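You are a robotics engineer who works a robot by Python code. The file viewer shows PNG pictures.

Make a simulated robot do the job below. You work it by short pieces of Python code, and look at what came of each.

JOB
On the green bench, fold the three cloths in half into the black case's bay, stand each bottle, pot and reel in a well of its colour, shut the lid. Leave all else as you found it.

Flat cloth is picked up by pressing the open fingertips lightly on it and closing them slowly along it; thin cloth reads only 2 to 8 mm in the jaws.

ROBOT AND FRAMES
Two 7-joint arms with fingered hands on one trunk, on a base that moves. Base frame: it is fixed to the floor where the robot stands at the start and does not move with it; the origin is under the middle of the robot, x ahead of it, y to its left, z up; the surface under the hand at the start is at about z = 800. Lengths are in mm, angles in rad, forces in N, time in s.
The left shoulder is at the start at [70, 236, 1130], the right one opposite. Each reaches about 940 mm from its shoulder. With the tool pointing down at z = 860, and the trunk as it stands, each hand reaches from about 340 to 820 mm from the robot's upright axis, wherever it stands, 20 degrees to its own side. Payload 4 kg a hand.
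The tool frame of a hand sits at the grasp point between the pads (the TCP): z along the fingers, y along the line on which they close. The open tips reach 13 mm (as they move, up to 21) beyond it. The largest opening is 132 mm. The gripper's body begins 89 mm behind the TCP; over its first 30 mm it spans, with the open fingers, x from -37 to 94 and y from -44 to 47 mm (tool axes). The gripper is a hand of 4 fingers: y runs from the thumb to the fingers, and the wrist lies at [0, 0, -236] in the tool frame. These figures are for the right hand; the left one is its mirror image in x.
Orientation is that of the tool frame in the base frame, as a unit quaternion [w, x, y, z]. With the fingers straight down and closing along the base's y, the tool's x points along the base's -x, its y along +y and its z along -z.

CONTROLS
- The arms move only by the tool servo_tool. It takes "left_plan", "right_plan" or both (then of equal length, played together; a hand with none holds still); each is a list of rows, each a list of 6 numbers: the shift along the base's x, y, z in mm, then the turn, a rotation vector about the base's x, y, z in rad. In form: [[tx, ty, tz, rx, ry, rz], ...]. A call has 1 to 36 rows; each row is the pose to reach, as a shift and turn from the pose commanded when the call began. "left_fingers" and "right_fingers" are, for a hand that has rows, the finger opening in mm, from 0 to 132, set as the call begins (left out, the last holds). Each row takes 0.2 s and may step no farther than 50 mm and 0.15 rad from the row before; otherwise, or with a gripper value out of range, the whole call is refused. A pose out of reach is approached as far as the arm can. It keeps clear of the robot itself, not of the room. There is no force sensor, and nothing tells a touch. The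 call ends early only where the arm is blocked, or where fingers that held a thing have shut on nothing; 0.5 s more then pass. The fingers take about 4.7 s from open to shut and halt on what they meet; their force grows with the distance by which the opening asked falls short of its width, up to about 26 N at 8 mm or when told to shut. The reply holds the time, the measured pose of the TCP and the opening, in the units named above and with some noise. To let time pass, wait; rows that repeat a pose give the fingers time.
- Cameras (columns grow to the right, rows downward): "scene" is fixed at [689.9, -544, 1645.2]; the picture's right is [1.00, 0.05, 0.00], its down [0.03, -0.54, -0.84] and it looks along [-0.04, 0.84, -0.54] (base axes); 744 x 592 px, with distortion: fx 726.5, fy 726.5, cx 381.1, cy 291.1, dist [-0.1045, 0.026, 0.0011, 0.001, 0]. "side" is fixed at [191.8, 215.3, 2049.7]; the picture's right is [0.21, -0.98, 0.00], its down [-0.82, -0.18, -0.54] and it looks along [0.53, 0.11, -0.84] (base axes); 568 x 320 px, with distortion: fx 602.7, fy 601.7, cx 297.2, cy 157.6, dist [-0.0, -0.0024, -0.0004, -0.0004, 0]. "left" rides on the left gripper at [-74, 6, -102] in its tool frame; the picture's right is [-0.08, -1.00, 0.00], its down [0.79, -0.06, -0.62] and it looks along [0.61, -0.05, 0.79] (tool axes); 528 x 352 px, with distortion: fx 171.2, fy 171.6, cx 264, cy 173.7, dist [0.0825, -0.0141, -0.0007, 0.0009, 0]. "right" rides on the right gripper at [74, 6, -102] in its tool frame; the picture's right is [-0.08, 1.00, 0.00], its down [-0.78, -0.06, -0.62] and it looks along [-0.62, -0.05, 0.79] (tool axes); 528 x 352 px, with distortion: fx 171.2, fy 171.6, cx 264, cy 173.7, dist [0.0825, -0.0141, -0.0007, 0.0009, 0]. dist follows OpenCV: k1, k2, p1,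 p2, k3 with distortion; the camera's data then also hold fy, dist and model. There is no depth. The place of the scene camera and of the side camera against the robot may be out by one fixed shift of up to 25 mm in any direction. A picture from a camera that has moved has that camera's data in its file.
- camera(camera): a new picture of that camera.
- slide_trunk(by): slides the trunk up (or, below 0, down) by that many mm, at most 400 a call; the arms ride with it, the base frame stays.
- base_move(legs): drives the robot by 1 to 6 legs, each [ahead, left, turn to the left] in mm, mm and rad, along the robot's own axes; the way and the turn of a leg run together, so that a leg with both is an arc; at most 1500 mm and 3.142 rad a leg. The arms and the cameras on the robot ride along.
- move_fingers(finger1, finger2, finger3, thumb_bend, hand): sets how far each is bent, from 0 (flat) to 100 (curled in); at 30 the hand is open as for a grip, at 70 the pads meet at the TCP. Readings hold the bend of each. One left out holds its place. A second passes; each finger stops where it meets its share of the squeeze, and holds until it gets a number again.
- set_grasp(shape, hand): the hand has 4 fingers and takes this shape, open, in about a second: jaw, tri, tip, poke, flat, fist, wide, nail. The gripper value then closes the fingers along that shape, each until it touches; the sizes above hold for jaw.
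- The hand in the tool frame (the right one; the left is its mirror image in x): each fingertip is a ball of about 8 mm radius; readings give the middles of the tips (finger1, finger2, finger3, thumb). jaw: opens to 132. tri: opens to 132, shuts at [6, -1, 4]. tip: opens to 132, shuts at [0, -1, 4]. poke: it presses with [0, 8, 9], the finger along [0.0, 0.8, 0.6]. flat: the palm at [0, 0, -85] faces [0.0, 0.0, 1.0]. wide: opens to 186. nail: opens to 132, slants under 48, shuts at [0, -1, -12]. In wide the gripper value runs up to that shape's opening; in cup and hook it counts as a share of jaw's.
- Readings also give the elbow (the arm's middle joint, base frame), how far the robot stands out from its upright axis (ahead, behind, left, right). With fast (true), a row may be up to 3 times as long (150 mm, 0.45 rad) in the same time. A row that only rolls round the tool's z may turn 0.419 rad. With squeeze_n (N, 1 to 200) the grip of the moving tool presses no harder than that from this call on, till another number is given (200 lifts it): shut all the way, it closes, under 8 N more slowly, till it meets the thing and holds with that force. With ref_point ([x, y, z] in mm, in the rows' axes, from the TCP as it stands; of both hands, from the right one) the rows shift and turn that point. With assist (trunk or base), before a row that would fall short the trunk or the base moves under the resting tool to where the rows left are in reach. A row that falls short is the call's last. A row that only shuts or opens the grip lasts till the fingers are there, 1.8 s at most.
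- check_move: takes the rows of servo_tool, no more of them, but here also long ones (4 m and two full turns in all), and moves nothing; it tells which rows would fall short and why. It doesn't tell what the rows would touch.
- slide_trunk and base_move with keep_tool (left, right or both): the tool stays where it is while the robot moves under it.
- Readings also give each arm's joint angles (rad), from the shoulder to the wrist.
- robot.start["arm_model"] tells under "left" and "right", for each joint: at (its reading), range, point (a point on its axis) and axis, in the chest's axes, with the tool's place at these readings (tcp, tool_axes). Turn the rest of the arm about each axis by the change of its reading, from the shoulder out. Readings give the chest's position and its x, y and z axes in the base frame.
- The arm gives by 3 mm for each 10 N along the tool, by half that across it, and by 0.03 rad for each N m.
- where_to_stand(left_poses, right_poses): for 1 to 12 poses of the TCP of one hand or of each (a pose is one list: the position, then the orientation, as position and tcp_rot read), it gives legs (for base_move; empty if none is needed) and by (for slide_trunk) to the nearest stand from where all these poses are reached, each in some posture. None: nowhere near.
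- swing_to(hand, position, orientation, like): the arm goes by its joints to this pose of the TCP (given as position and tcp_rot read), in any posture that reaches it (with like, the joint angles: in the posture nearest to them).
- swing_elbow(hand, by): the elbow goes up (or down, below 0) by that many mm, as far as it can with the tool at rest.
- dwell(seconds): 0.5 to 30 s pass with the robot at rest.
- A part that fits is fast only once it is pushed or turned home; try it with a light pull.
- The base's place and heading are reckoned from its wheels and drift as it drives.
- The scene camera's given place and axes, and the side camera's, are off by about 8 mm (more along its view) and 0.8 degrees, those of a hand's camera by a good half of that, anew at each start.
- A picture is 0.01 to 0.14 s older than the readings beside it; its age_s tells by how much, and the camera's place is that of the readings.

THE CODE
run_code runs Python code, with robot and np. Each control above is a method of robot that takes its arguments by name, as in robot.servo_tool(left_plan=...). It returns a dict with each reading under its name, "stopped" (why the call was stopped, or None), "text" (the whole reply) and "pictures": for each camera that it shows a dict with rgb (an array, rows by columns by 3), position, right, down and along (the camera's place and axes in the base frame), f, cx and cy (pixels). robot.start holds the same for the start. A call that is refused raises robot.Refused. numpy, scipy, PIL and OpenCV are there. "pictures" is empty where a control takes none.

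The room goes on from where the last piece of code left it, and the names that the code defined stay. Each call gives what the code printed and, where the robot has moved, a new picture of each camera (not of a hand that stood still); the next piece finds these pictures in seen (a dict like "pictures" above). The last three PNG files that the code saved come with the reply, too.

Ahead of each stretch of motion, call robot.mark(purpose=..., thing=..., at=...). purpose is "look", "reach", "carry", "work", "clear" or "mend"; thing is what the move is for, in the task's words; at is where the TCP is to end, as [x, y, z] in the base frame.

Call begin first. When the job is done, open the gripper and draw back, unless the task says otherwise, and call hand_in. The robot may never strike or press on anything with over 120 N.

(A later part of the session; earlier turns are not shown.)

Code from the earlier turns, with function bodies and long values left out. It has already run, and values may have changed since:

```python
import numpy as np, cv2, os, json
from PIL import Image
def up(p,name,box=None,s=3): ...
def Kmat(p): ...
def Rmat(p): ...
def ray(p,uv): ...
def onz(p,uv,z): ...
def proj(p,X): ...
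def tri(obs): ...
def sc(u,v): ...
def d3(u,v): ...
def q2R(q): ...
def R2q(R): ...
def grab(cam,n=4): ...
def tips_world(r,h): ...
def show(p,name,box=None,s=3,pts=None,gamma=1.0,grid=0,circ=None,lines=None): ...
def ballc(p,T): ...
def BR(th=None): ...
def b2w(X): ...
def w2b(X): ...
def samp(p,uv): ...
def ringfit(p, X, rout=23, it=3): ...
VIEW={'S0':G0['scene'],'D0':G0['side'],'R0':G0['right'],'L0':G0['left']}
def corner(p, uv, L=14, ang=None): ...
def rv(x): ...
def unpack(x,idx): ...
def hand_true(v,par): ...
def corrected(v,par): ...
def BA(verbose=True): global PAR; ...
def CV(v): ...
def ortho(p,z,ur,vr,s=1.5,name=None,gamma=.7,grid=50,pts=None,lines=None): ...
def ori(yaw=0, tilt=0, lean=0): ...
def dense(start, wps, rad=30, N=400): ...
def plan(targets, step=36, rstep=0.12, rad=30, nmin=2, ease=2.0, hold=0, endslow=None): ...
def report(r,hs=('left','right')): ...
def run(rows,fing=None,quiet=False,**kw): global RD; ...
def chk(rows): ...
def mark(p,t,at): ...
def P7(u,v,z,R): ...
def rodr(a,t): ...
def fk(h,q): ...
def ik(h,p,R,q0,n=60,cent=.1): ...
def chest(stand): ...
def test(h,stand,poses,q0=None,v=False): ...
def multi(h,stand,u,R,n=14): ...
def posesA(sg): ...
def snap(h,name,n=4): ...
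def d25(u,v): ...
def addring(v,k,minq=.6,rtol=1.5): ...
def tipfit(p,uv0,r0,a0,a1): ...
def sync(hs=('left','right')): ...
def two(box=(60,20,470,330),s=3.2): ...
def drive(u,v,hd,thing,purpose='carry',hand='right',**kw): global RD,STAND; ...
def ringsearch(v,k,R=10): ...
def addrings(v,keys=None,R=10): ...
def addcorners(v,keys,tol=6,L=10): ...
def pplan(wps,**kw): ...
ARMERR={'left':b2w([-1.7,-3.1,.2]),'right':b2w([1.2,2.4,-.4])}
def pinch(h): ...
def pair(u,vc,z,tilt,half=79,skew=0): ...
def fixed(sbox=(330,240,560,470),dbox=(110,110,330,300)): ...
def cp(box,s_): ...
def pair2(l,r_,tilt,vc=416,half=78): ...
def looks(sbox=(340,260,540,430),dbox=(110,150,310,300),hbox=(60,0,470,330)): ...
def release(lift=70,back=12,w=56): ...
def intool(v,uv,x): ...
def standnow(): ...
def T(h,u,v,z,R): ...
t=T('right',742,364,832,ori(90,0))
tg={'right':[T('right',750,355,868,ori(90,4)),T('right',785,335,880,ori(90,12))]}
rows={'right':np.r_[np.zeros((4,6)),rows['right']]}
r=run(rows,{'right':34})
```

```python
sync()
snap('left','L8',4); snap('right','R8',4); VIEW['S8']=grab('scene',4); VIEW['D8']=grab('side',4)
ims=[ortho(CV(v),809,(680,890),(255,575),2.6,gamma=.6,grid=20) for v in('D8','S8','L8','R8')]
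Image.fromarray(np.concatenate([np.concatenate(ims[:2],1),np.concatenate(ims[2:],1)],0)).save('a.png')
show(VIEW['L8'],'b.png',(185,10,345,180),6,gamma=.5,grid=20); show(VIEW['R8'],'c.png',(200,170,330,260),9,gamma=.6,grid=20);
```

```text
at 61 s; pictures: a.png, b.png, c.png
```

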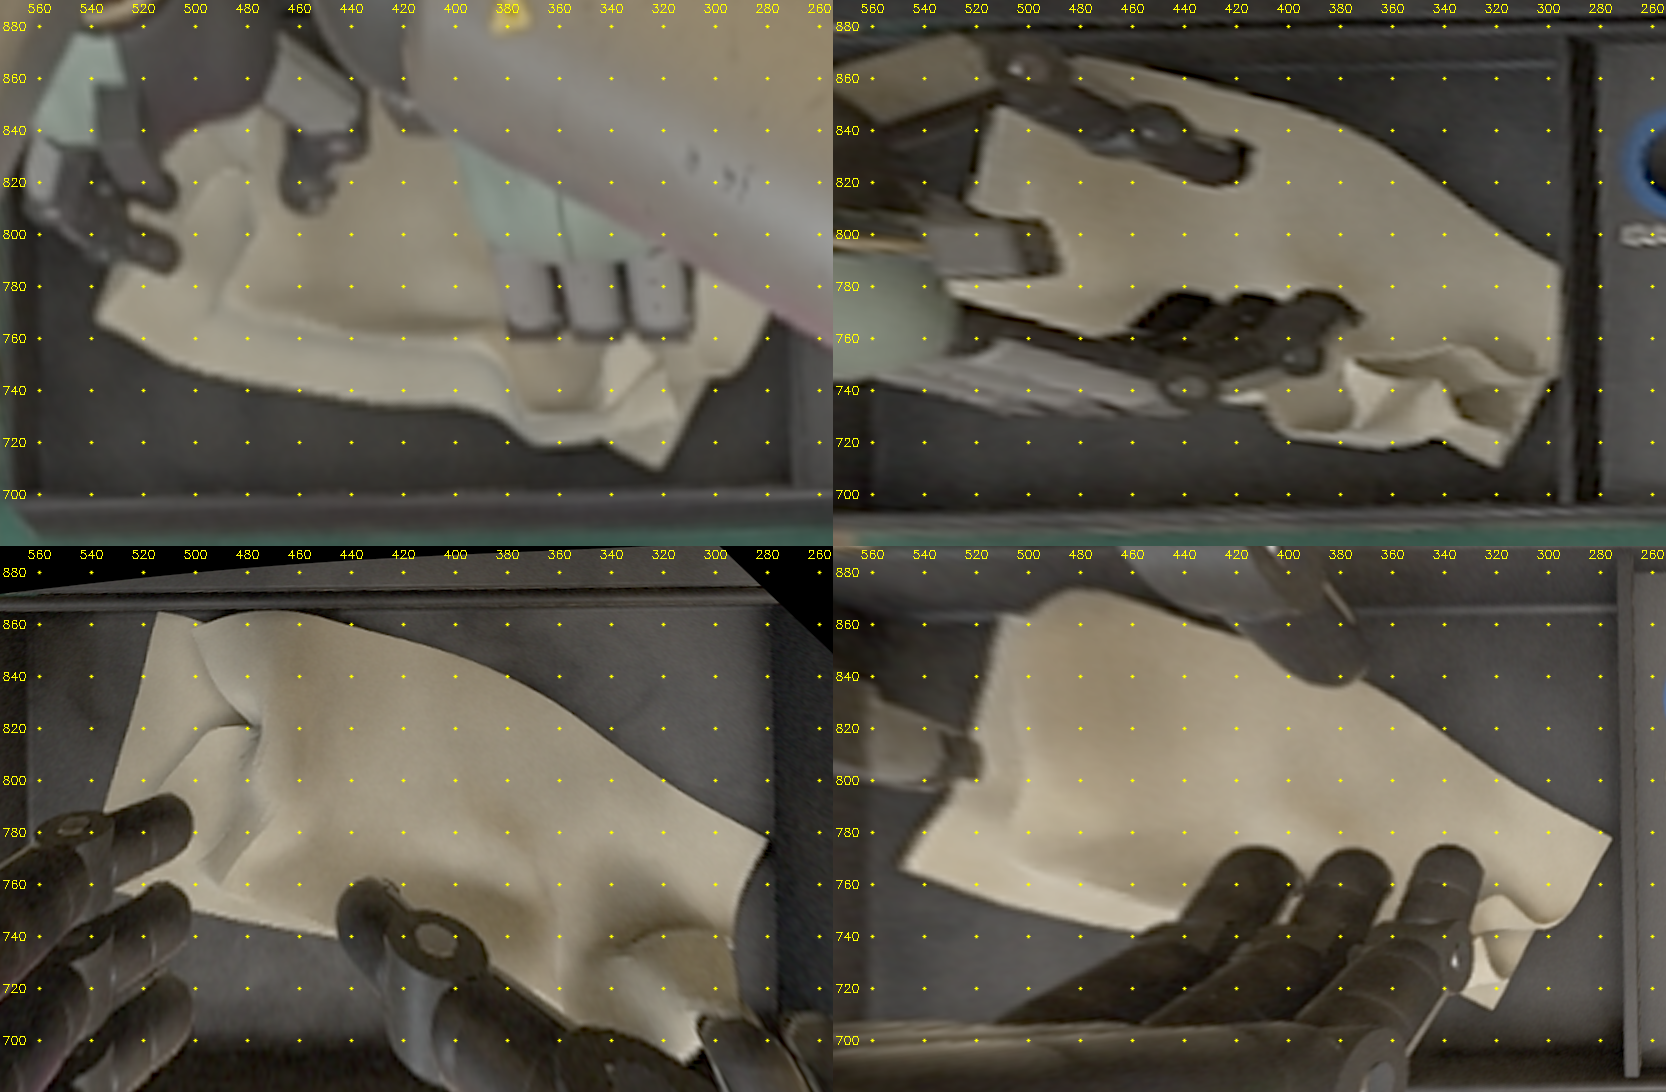

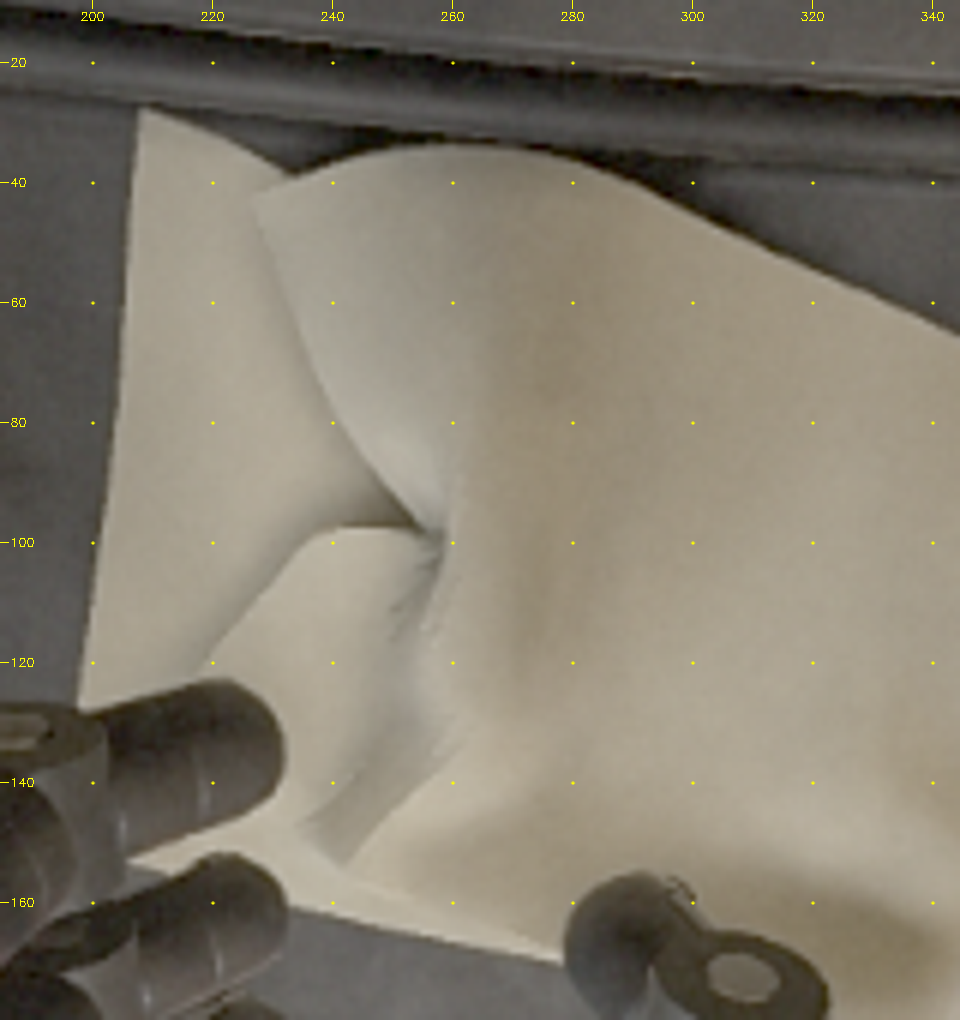

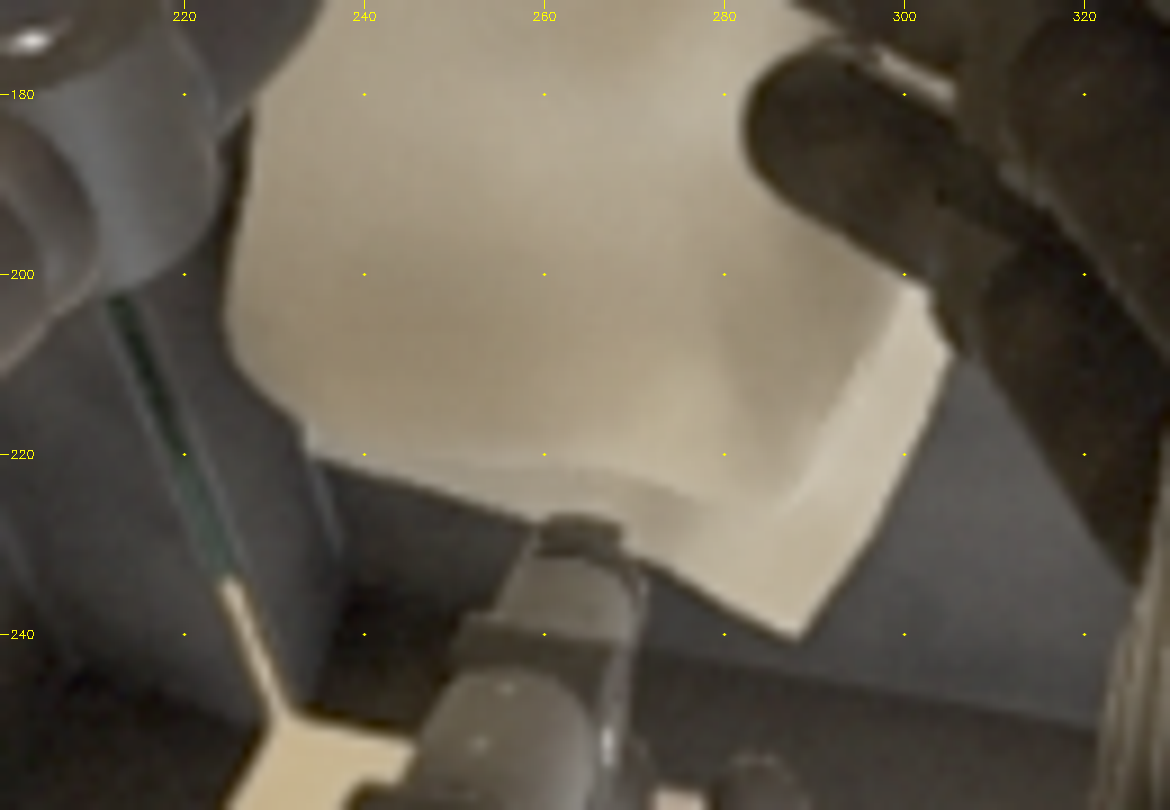

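```python
tg={'left':[T('left',822,476,858,ori(0,8)),T('left',828,476,825,ori(0,8))],'right':[T('right',740,290,900,ori(90,12)),T('right',715,270,905,ori(90,12))]}
rows=plan(tg,step=14,ease=1.5,endslow=3,rad=15); chk(rows)
mark('mend','tan cloth',tg['left'][-1][0]); r=run(rows,{'left':40})
s,d=looks()
```

```text
10 every row is in reach
left fingertips at the last pose, as now bent (base frame): [[759.0, 636.0, 824.0], [737.0, 632.0, 820.0], [714.0, 628.0, 817.0], [745.0, 581.0, 821.0]]
right fingertips at the last pose, as now bent (base frame): [[642.0, 353.0, 896.0], [637.0, 375.0, 895.0], [635.0, 398.0, 896.0], [688.0, 384.0, 908.0]]
t 64.6 rows 10
left uvz [829.5 478.9 826.3] err [-0.2 -0.2  1.5] rot [-2.9  3.3 -1.9] w 39.1 bend [58.0, 58.0, 58.0, 58.0]
right uvz [713.9 267.1 905.6] err [ 0.1 -0.5  0.2] rot [ 4.  -2.6  0.4] w 35.0 bend [60.0, 59.0, 60.0, 59.0]
at 65 s; pictures: scene, right, left, side, a.png, c.png, d.png
```

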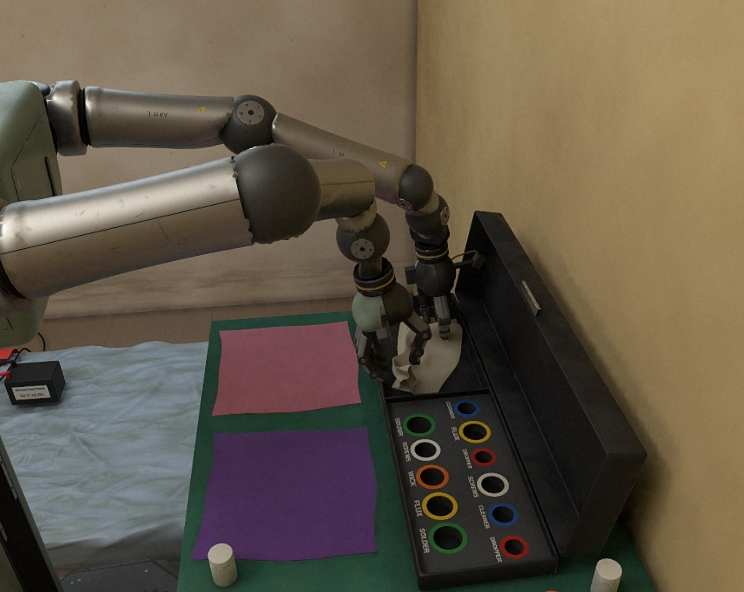

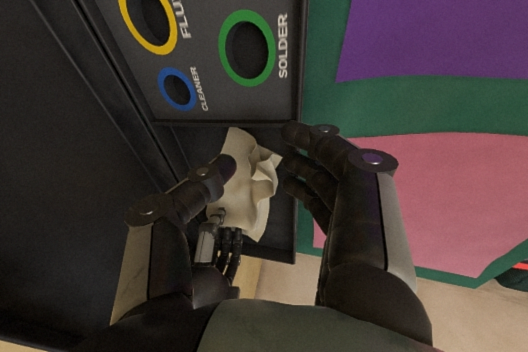

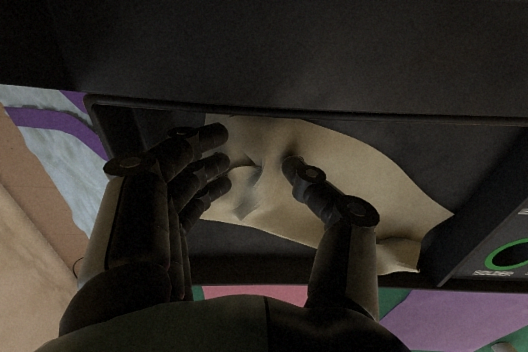

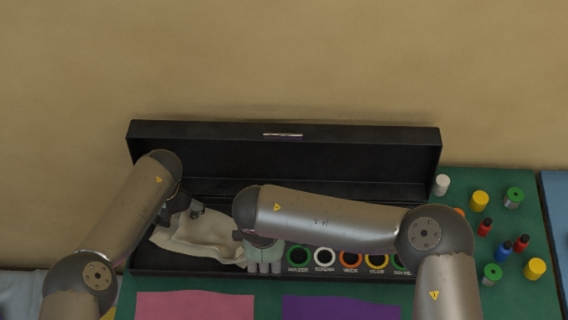

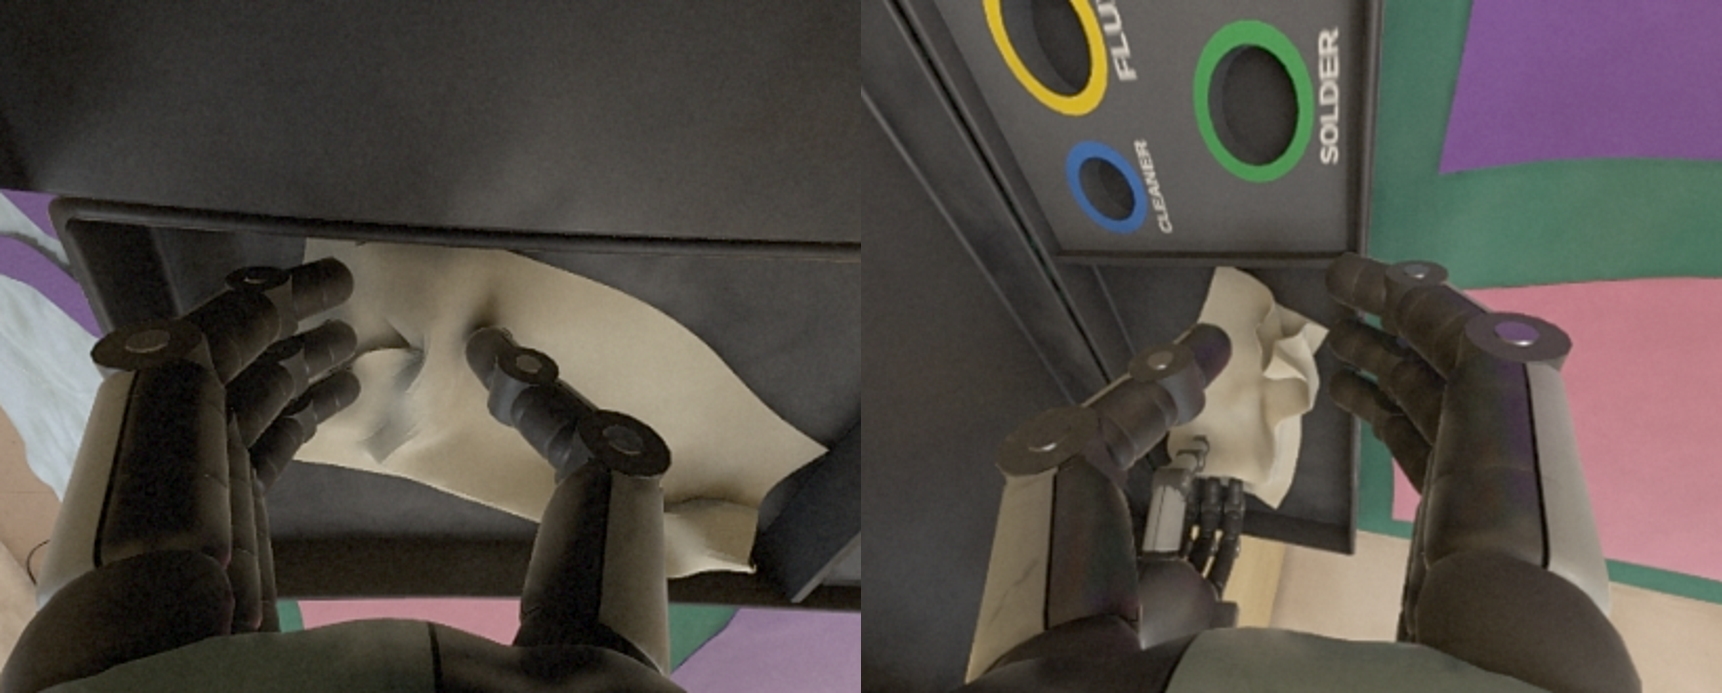

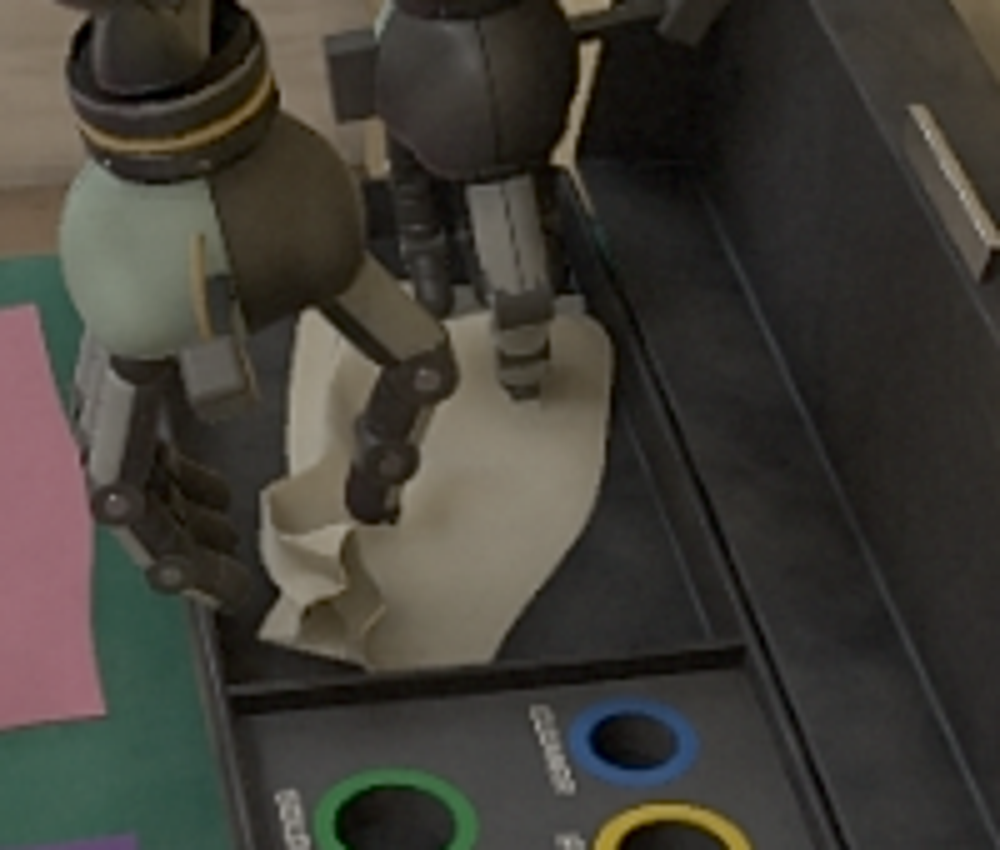

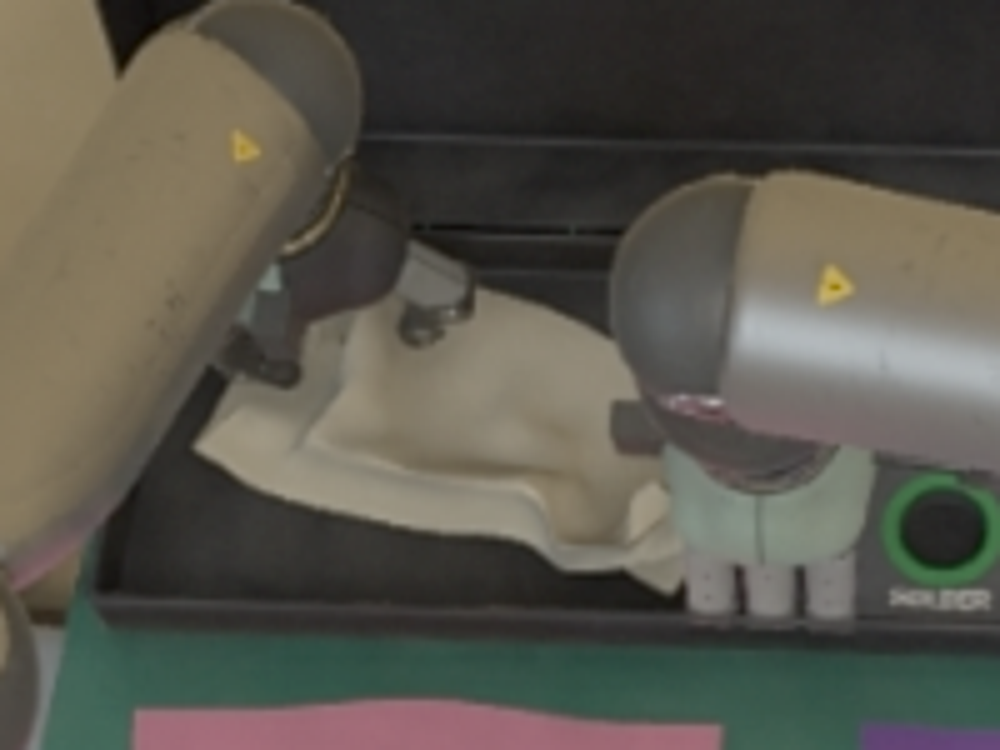

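```python
rows={'left':np.tile([0,0,3.,0,0,0],(9,1))}
r=run(rows,{'left':1}); print(r['left_fingertips'])
a=grab('left',4); show(a,'a.png',(150,80,400,290),5,gamma=.45)
s=grab('scene',3); show(s,'b.png',(380,290,480,400),9,gamma=.6);
```

```text
t 67.5 rows 9
left uvz [827.6 479.3 828.1] err [-2.1  0.2  0.3] rot [-4.9  3.4 -2. ] w 0.0 bend [78.0, 65.0, 78.0, 70.0]
[[-22.6, -9.8, -2.1], [-0.3, 14.0, 8.8], [23.1, -10.7, -1.1], [-0.4, -0.5, 1.2]]
at 68 s; pictures: scene, left, side, a.png, b.png
```

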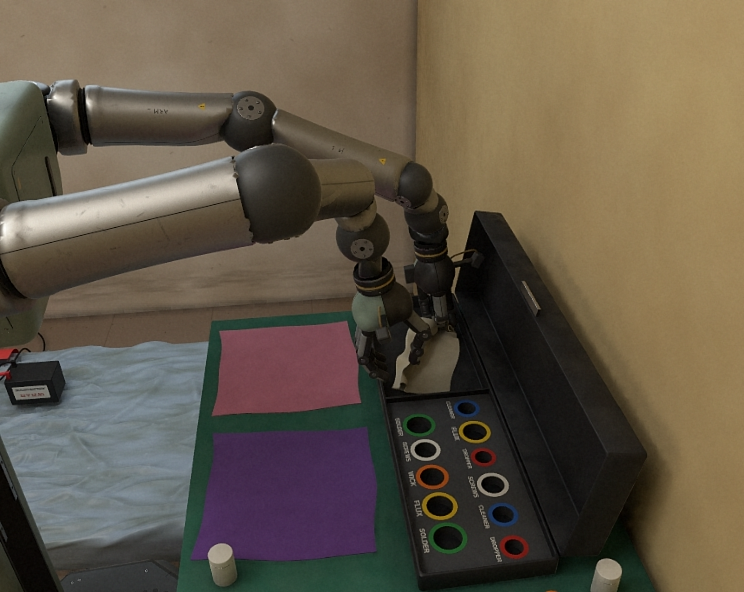

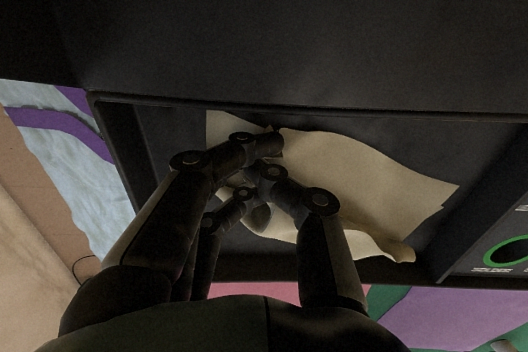

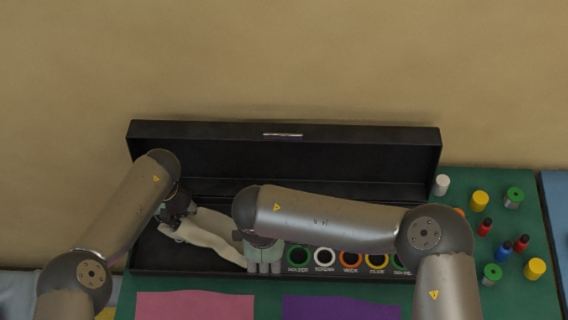

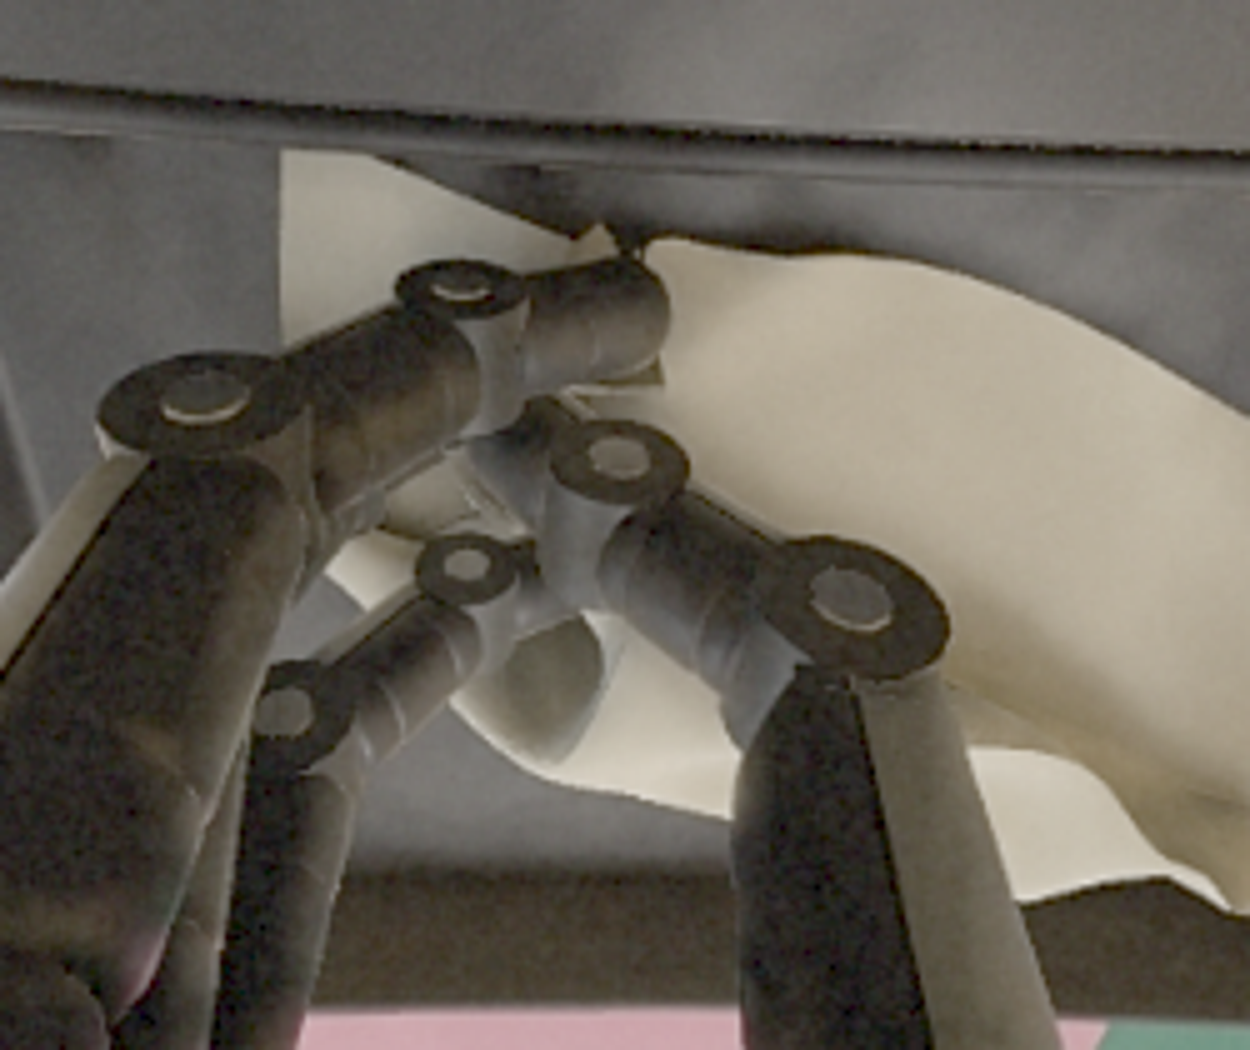

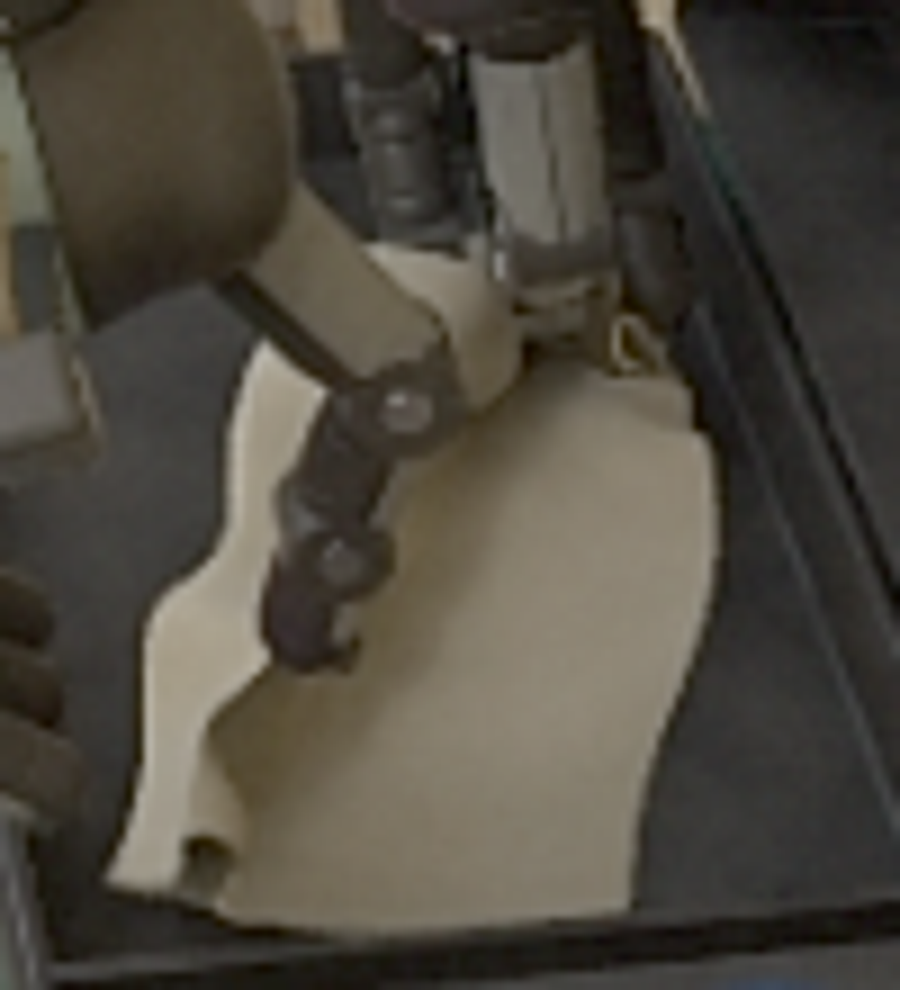

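```python
tg={'left':[T('left',808,474,865,ori(0,10)),T('left',745,450,1000,ori(0,18)),T('left',690,430,1165,ori(0,32))],
    'right':[T('right',700,250,915,ori(90,12,5)),T('right',670,200,935,ori(90,8,30)),T('right',650,170,945,ori(90,5,55))]}
print(test('left',standnow(),[(w2b(p),R) for p,R in tg['left']],v=True),test('right',standnow(),[(w2b(p),R) for p,R in tg['right']],v=True))
rows=plan(tg,step=20,ease=4,endslow=4,rad=40); rr=chk(rows)
```

```text
left [809.7 477.1 864.8] q [1.6, 0.25, -2.1, 0.94, -1.02, 0.22, -2.46] err 0 margin 0.45 j5 elbow [ 499.6  564.1 1267.3]
left [746.7 453.1 999.8] q [1.87, 0.52, -1.96, 1.59, -1.15, 0.0, -2.17] err 0 margin 0.31 j5 elbow [ 452.1  646.5 1355. ]
left [ 691.7  433.1 1164.8] q [2.25, 0.64, -1.91, 2.0, -1.23, -0.0, -1.89] err 0 margin 0.23 j5 elbow [ 380.8  674.6 1450.8]
right [698.8 247.6 915.4] q [1.71, 0.29, -1.93, 1.62, -1.14, -0.08, -0.14] err 0 margin 0.33 j5 elbow [ 558.5  -37.  1306.8]
right [668.8 197.6 935.4] q [1.49, 0.82, -1.68, 1.9, -0.9, -0.03, -0.39] err 0 margin 0.57 j5 elbow [ 495.1 -204.9 1246.4]
right [648.8 167.6 945.4] q [1.16, 1.1, -1.49, 1.9, -0.57, 0.3, -0.64] err 0 margin 0.61 j4 elbow [ 414.7 -276.3 1199.3]
0.2314142897477458 0.3305289439196193
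23 every row is in reach
left fingertips at the last pose, as now bent (base frame): [[631.0, 533.0, 1179.0], [614.0, 554.0, 1158.0], [593.0, 525.0, 1154.0], [612.0, 540.0, 1165.0]]
right fingertips at the last pose, as now bent (base frame): [[591.0, 259.0, 923.0], [587.0, 272.0, 941.0], [586.0, 285.0, 960.0], [640.0, 275.0, 945.0]]
at 68 s; pictures: scene, side
```

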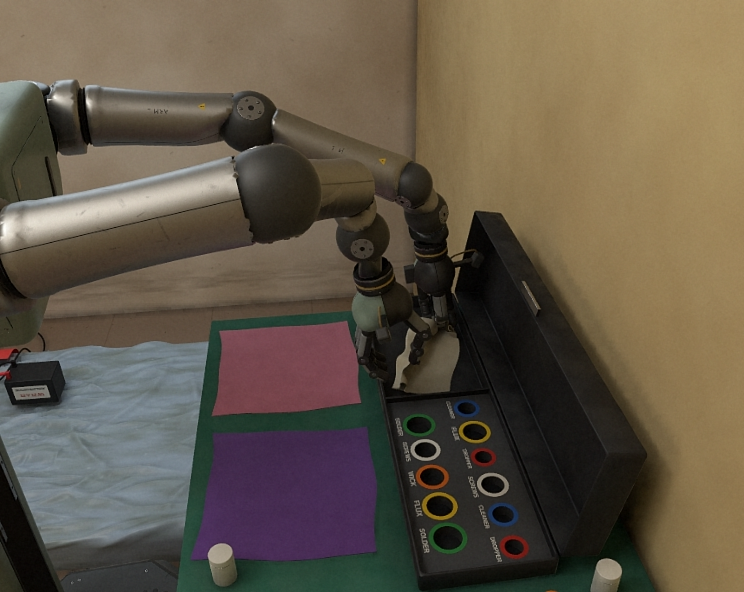

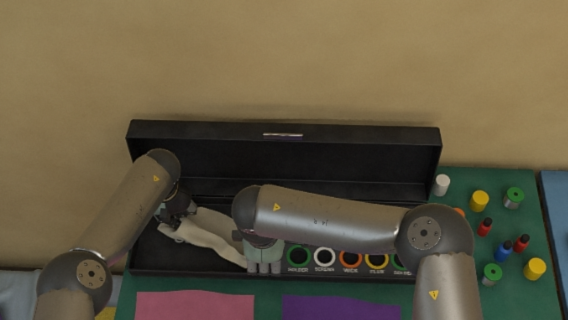

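```python
tg={'left':[T('left',808,474,865,ori(0,10)),T('left',765,445,1000,ori(0,18)),T('left',735,420,1160,ori(0,32))],
    'right':[T('right',705,250,915,ori(90,12,5)),T('right',695,200,935,ori(90,8,30)),T('right',690,170,945,ori(90,5,55))]}
rows=plan(tg,step=20,ease=4,endslow=4,rad=40)
mark('mend','tan cloth',tg['left'][-1][0]); r=run(rows); print(r['left_fingertips'])
def hang(sbox=(300,100,560,440),dbox=(80,100,330,320)):
    a=grab('left',2); b=grab('right',2)
    Image.fromarray(np.concatenate([show(x,None,(60,0,470,352),2.1,gamma=.6) for x in(a,b)],1)).save('a.png')
    s=grab('scene',3); d=grab('side',3); show(s,'c.png',sbox,3.5,gamma=.7,grid=40); show(d,'d.png',dbox,4.5,gamma=.7,grid=40); return s,d
s,d=hang()
```

```text
t 73.1 rows 22
left uvz [ 735.2  423.3 1160. ] err [-1.5  0.2  0.2] rot [-0.2  5.8 -0.1] w 0.0 bend [78.0, 65.0, 78.0, 70.0]
right uvz [689.2 167.1 945.4] err [ 0.4 -0.5  0. ] rot [-3.2 -5.7  1.3] w 35.0 bend [60.0, 59.0, 60.0, 59.0]
[[-22.6, -9.8, -2.1], [-0.3, 14.0, 8.8], [23.1, -10.7, -1.1], [0.2, 0.6, 0.9]]
at 73 s; pictures: scene, right, left, side, a.png, c.png, d.png
```

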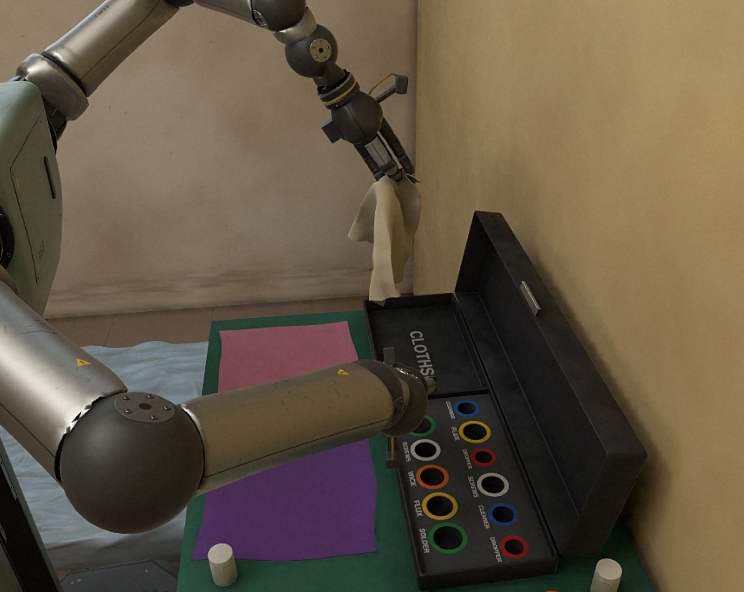

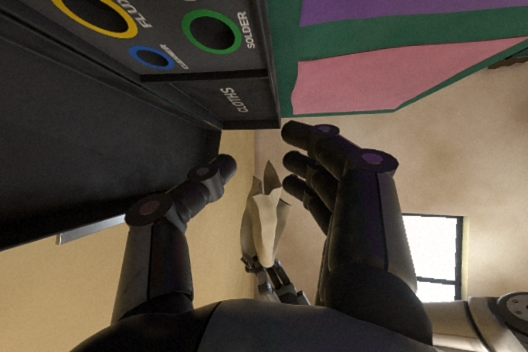

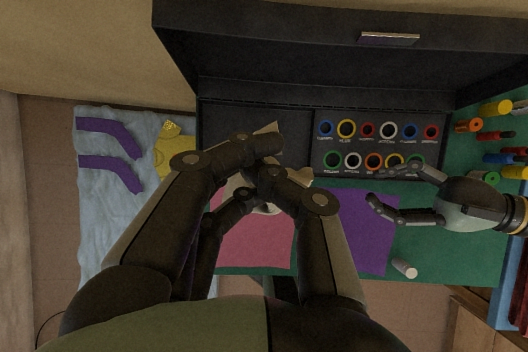

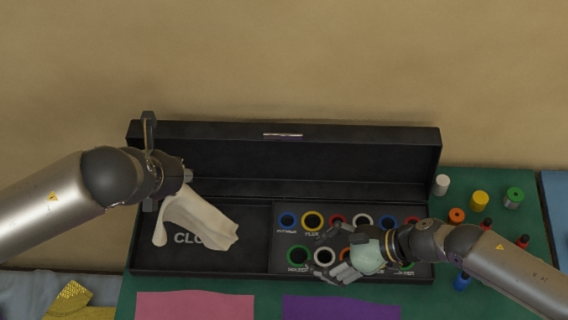

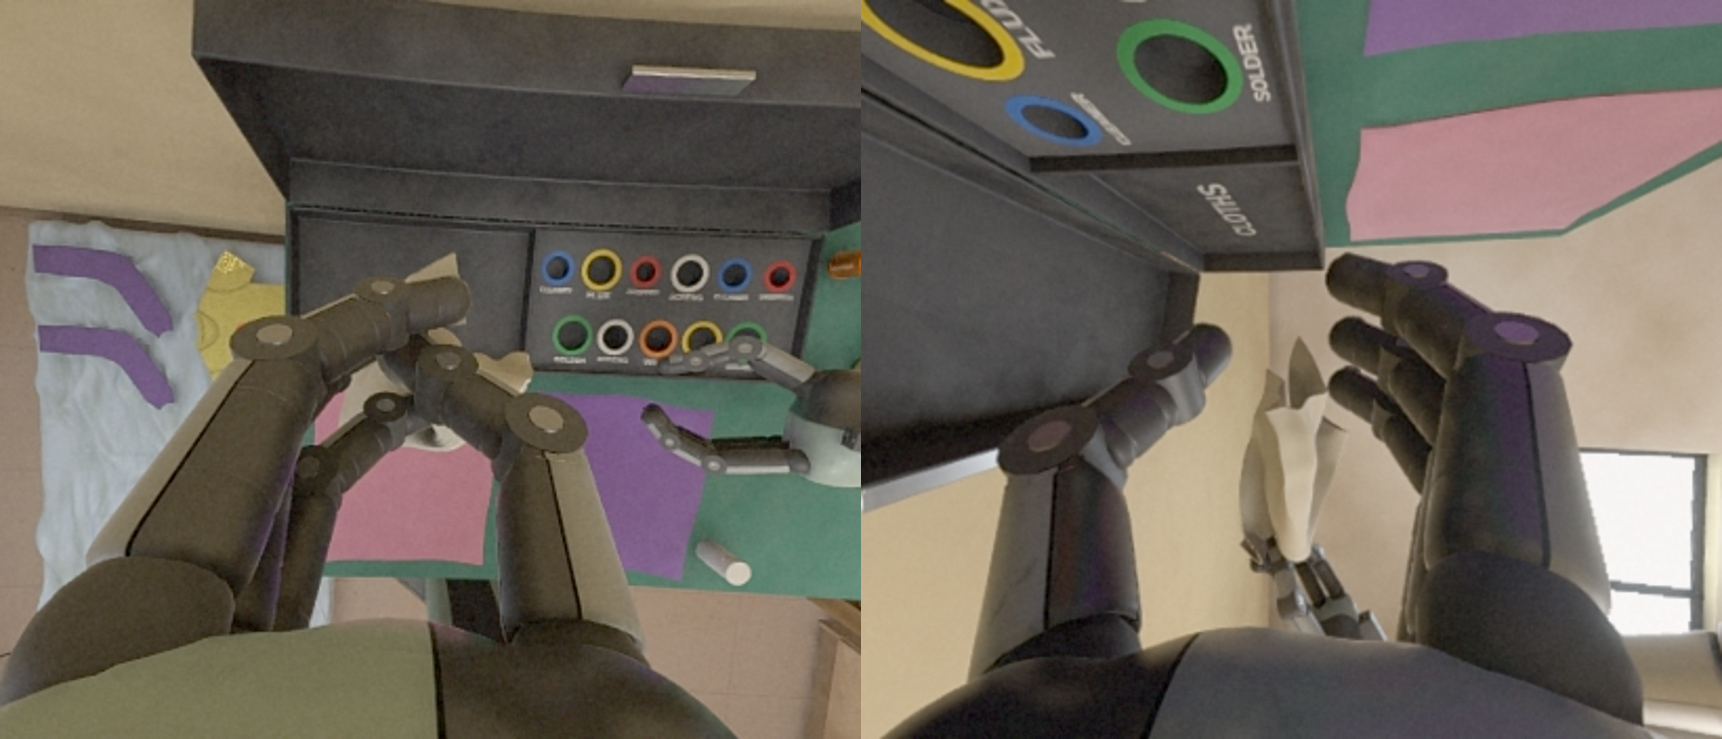

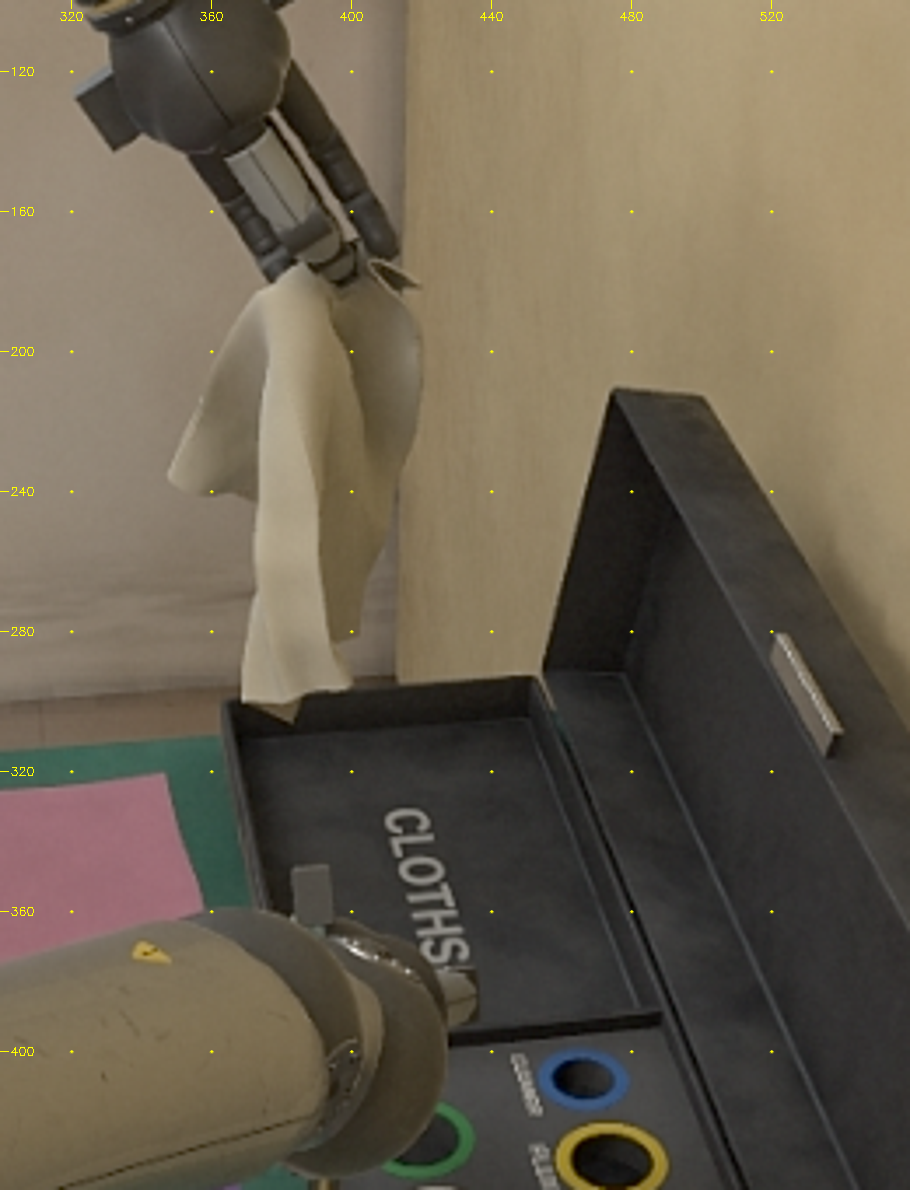

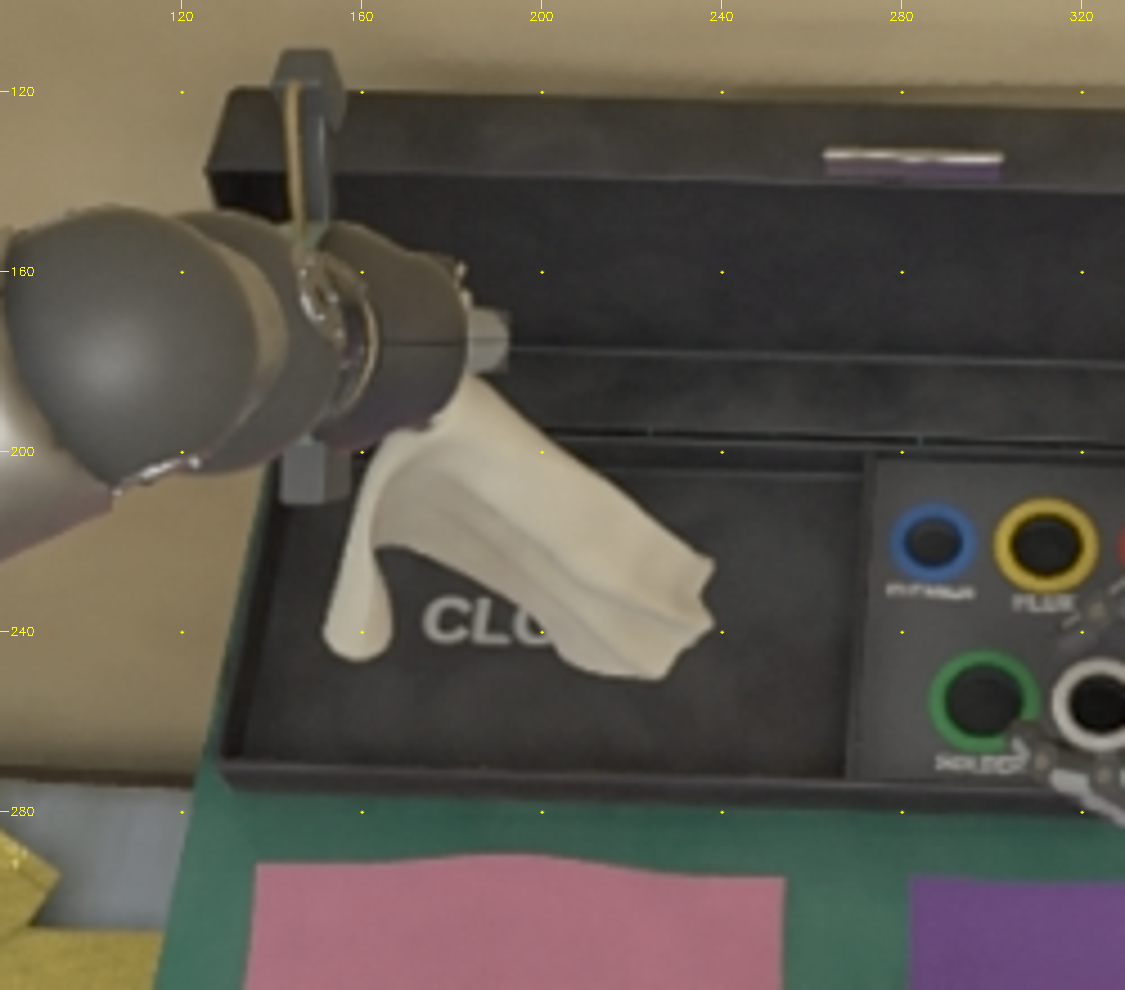

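```python
snap('left','L9',4); snap('right','R9',6); VIEW['S9']=grab('scene',4); VIEW['D9']=grab('side',4)
show(VIEW['R9'],'a.png',(225,145,310,290),8,gamma=.6,grid=10); show(VIEW['S9'],'b.png',(335,160,435,315),8,gamma=.6,grid=10); show(VIEW['L9'],'c.png',(190,105,330,225),8,gamma=.6,grid=10)
for n_,o in {'A':[('S9',(383.5,305.5)),('R9',(268,161))],'B':[('S9',(402,283)),('R9',(253.8,175.2))],'C':[('S9',(419.5,181.5)),('L9',(276.5,120.5))]}.items():
    X,e=tri([(CV(v),uv) for v,uv in o]); print(n_,w2b(X),e,proj(CV('D9'),X))
```

```text
A [704.9 382.5 937. ] [array([-0.8,  0. ]), array([-0.6,  0. ])] [207.7 244.6]
B [738.6 403.4 966.7] [array([-1.4, -0.1]), array([-1.1, -0. ])] [197.4 222. ]
C [ 769.9  408.  1150.9] [array([ 0.6, -0.1]), array([-0.2,  1.2])] [182.2 157.8]
at 73 s; pictures: a.png, b.png, c.png
```

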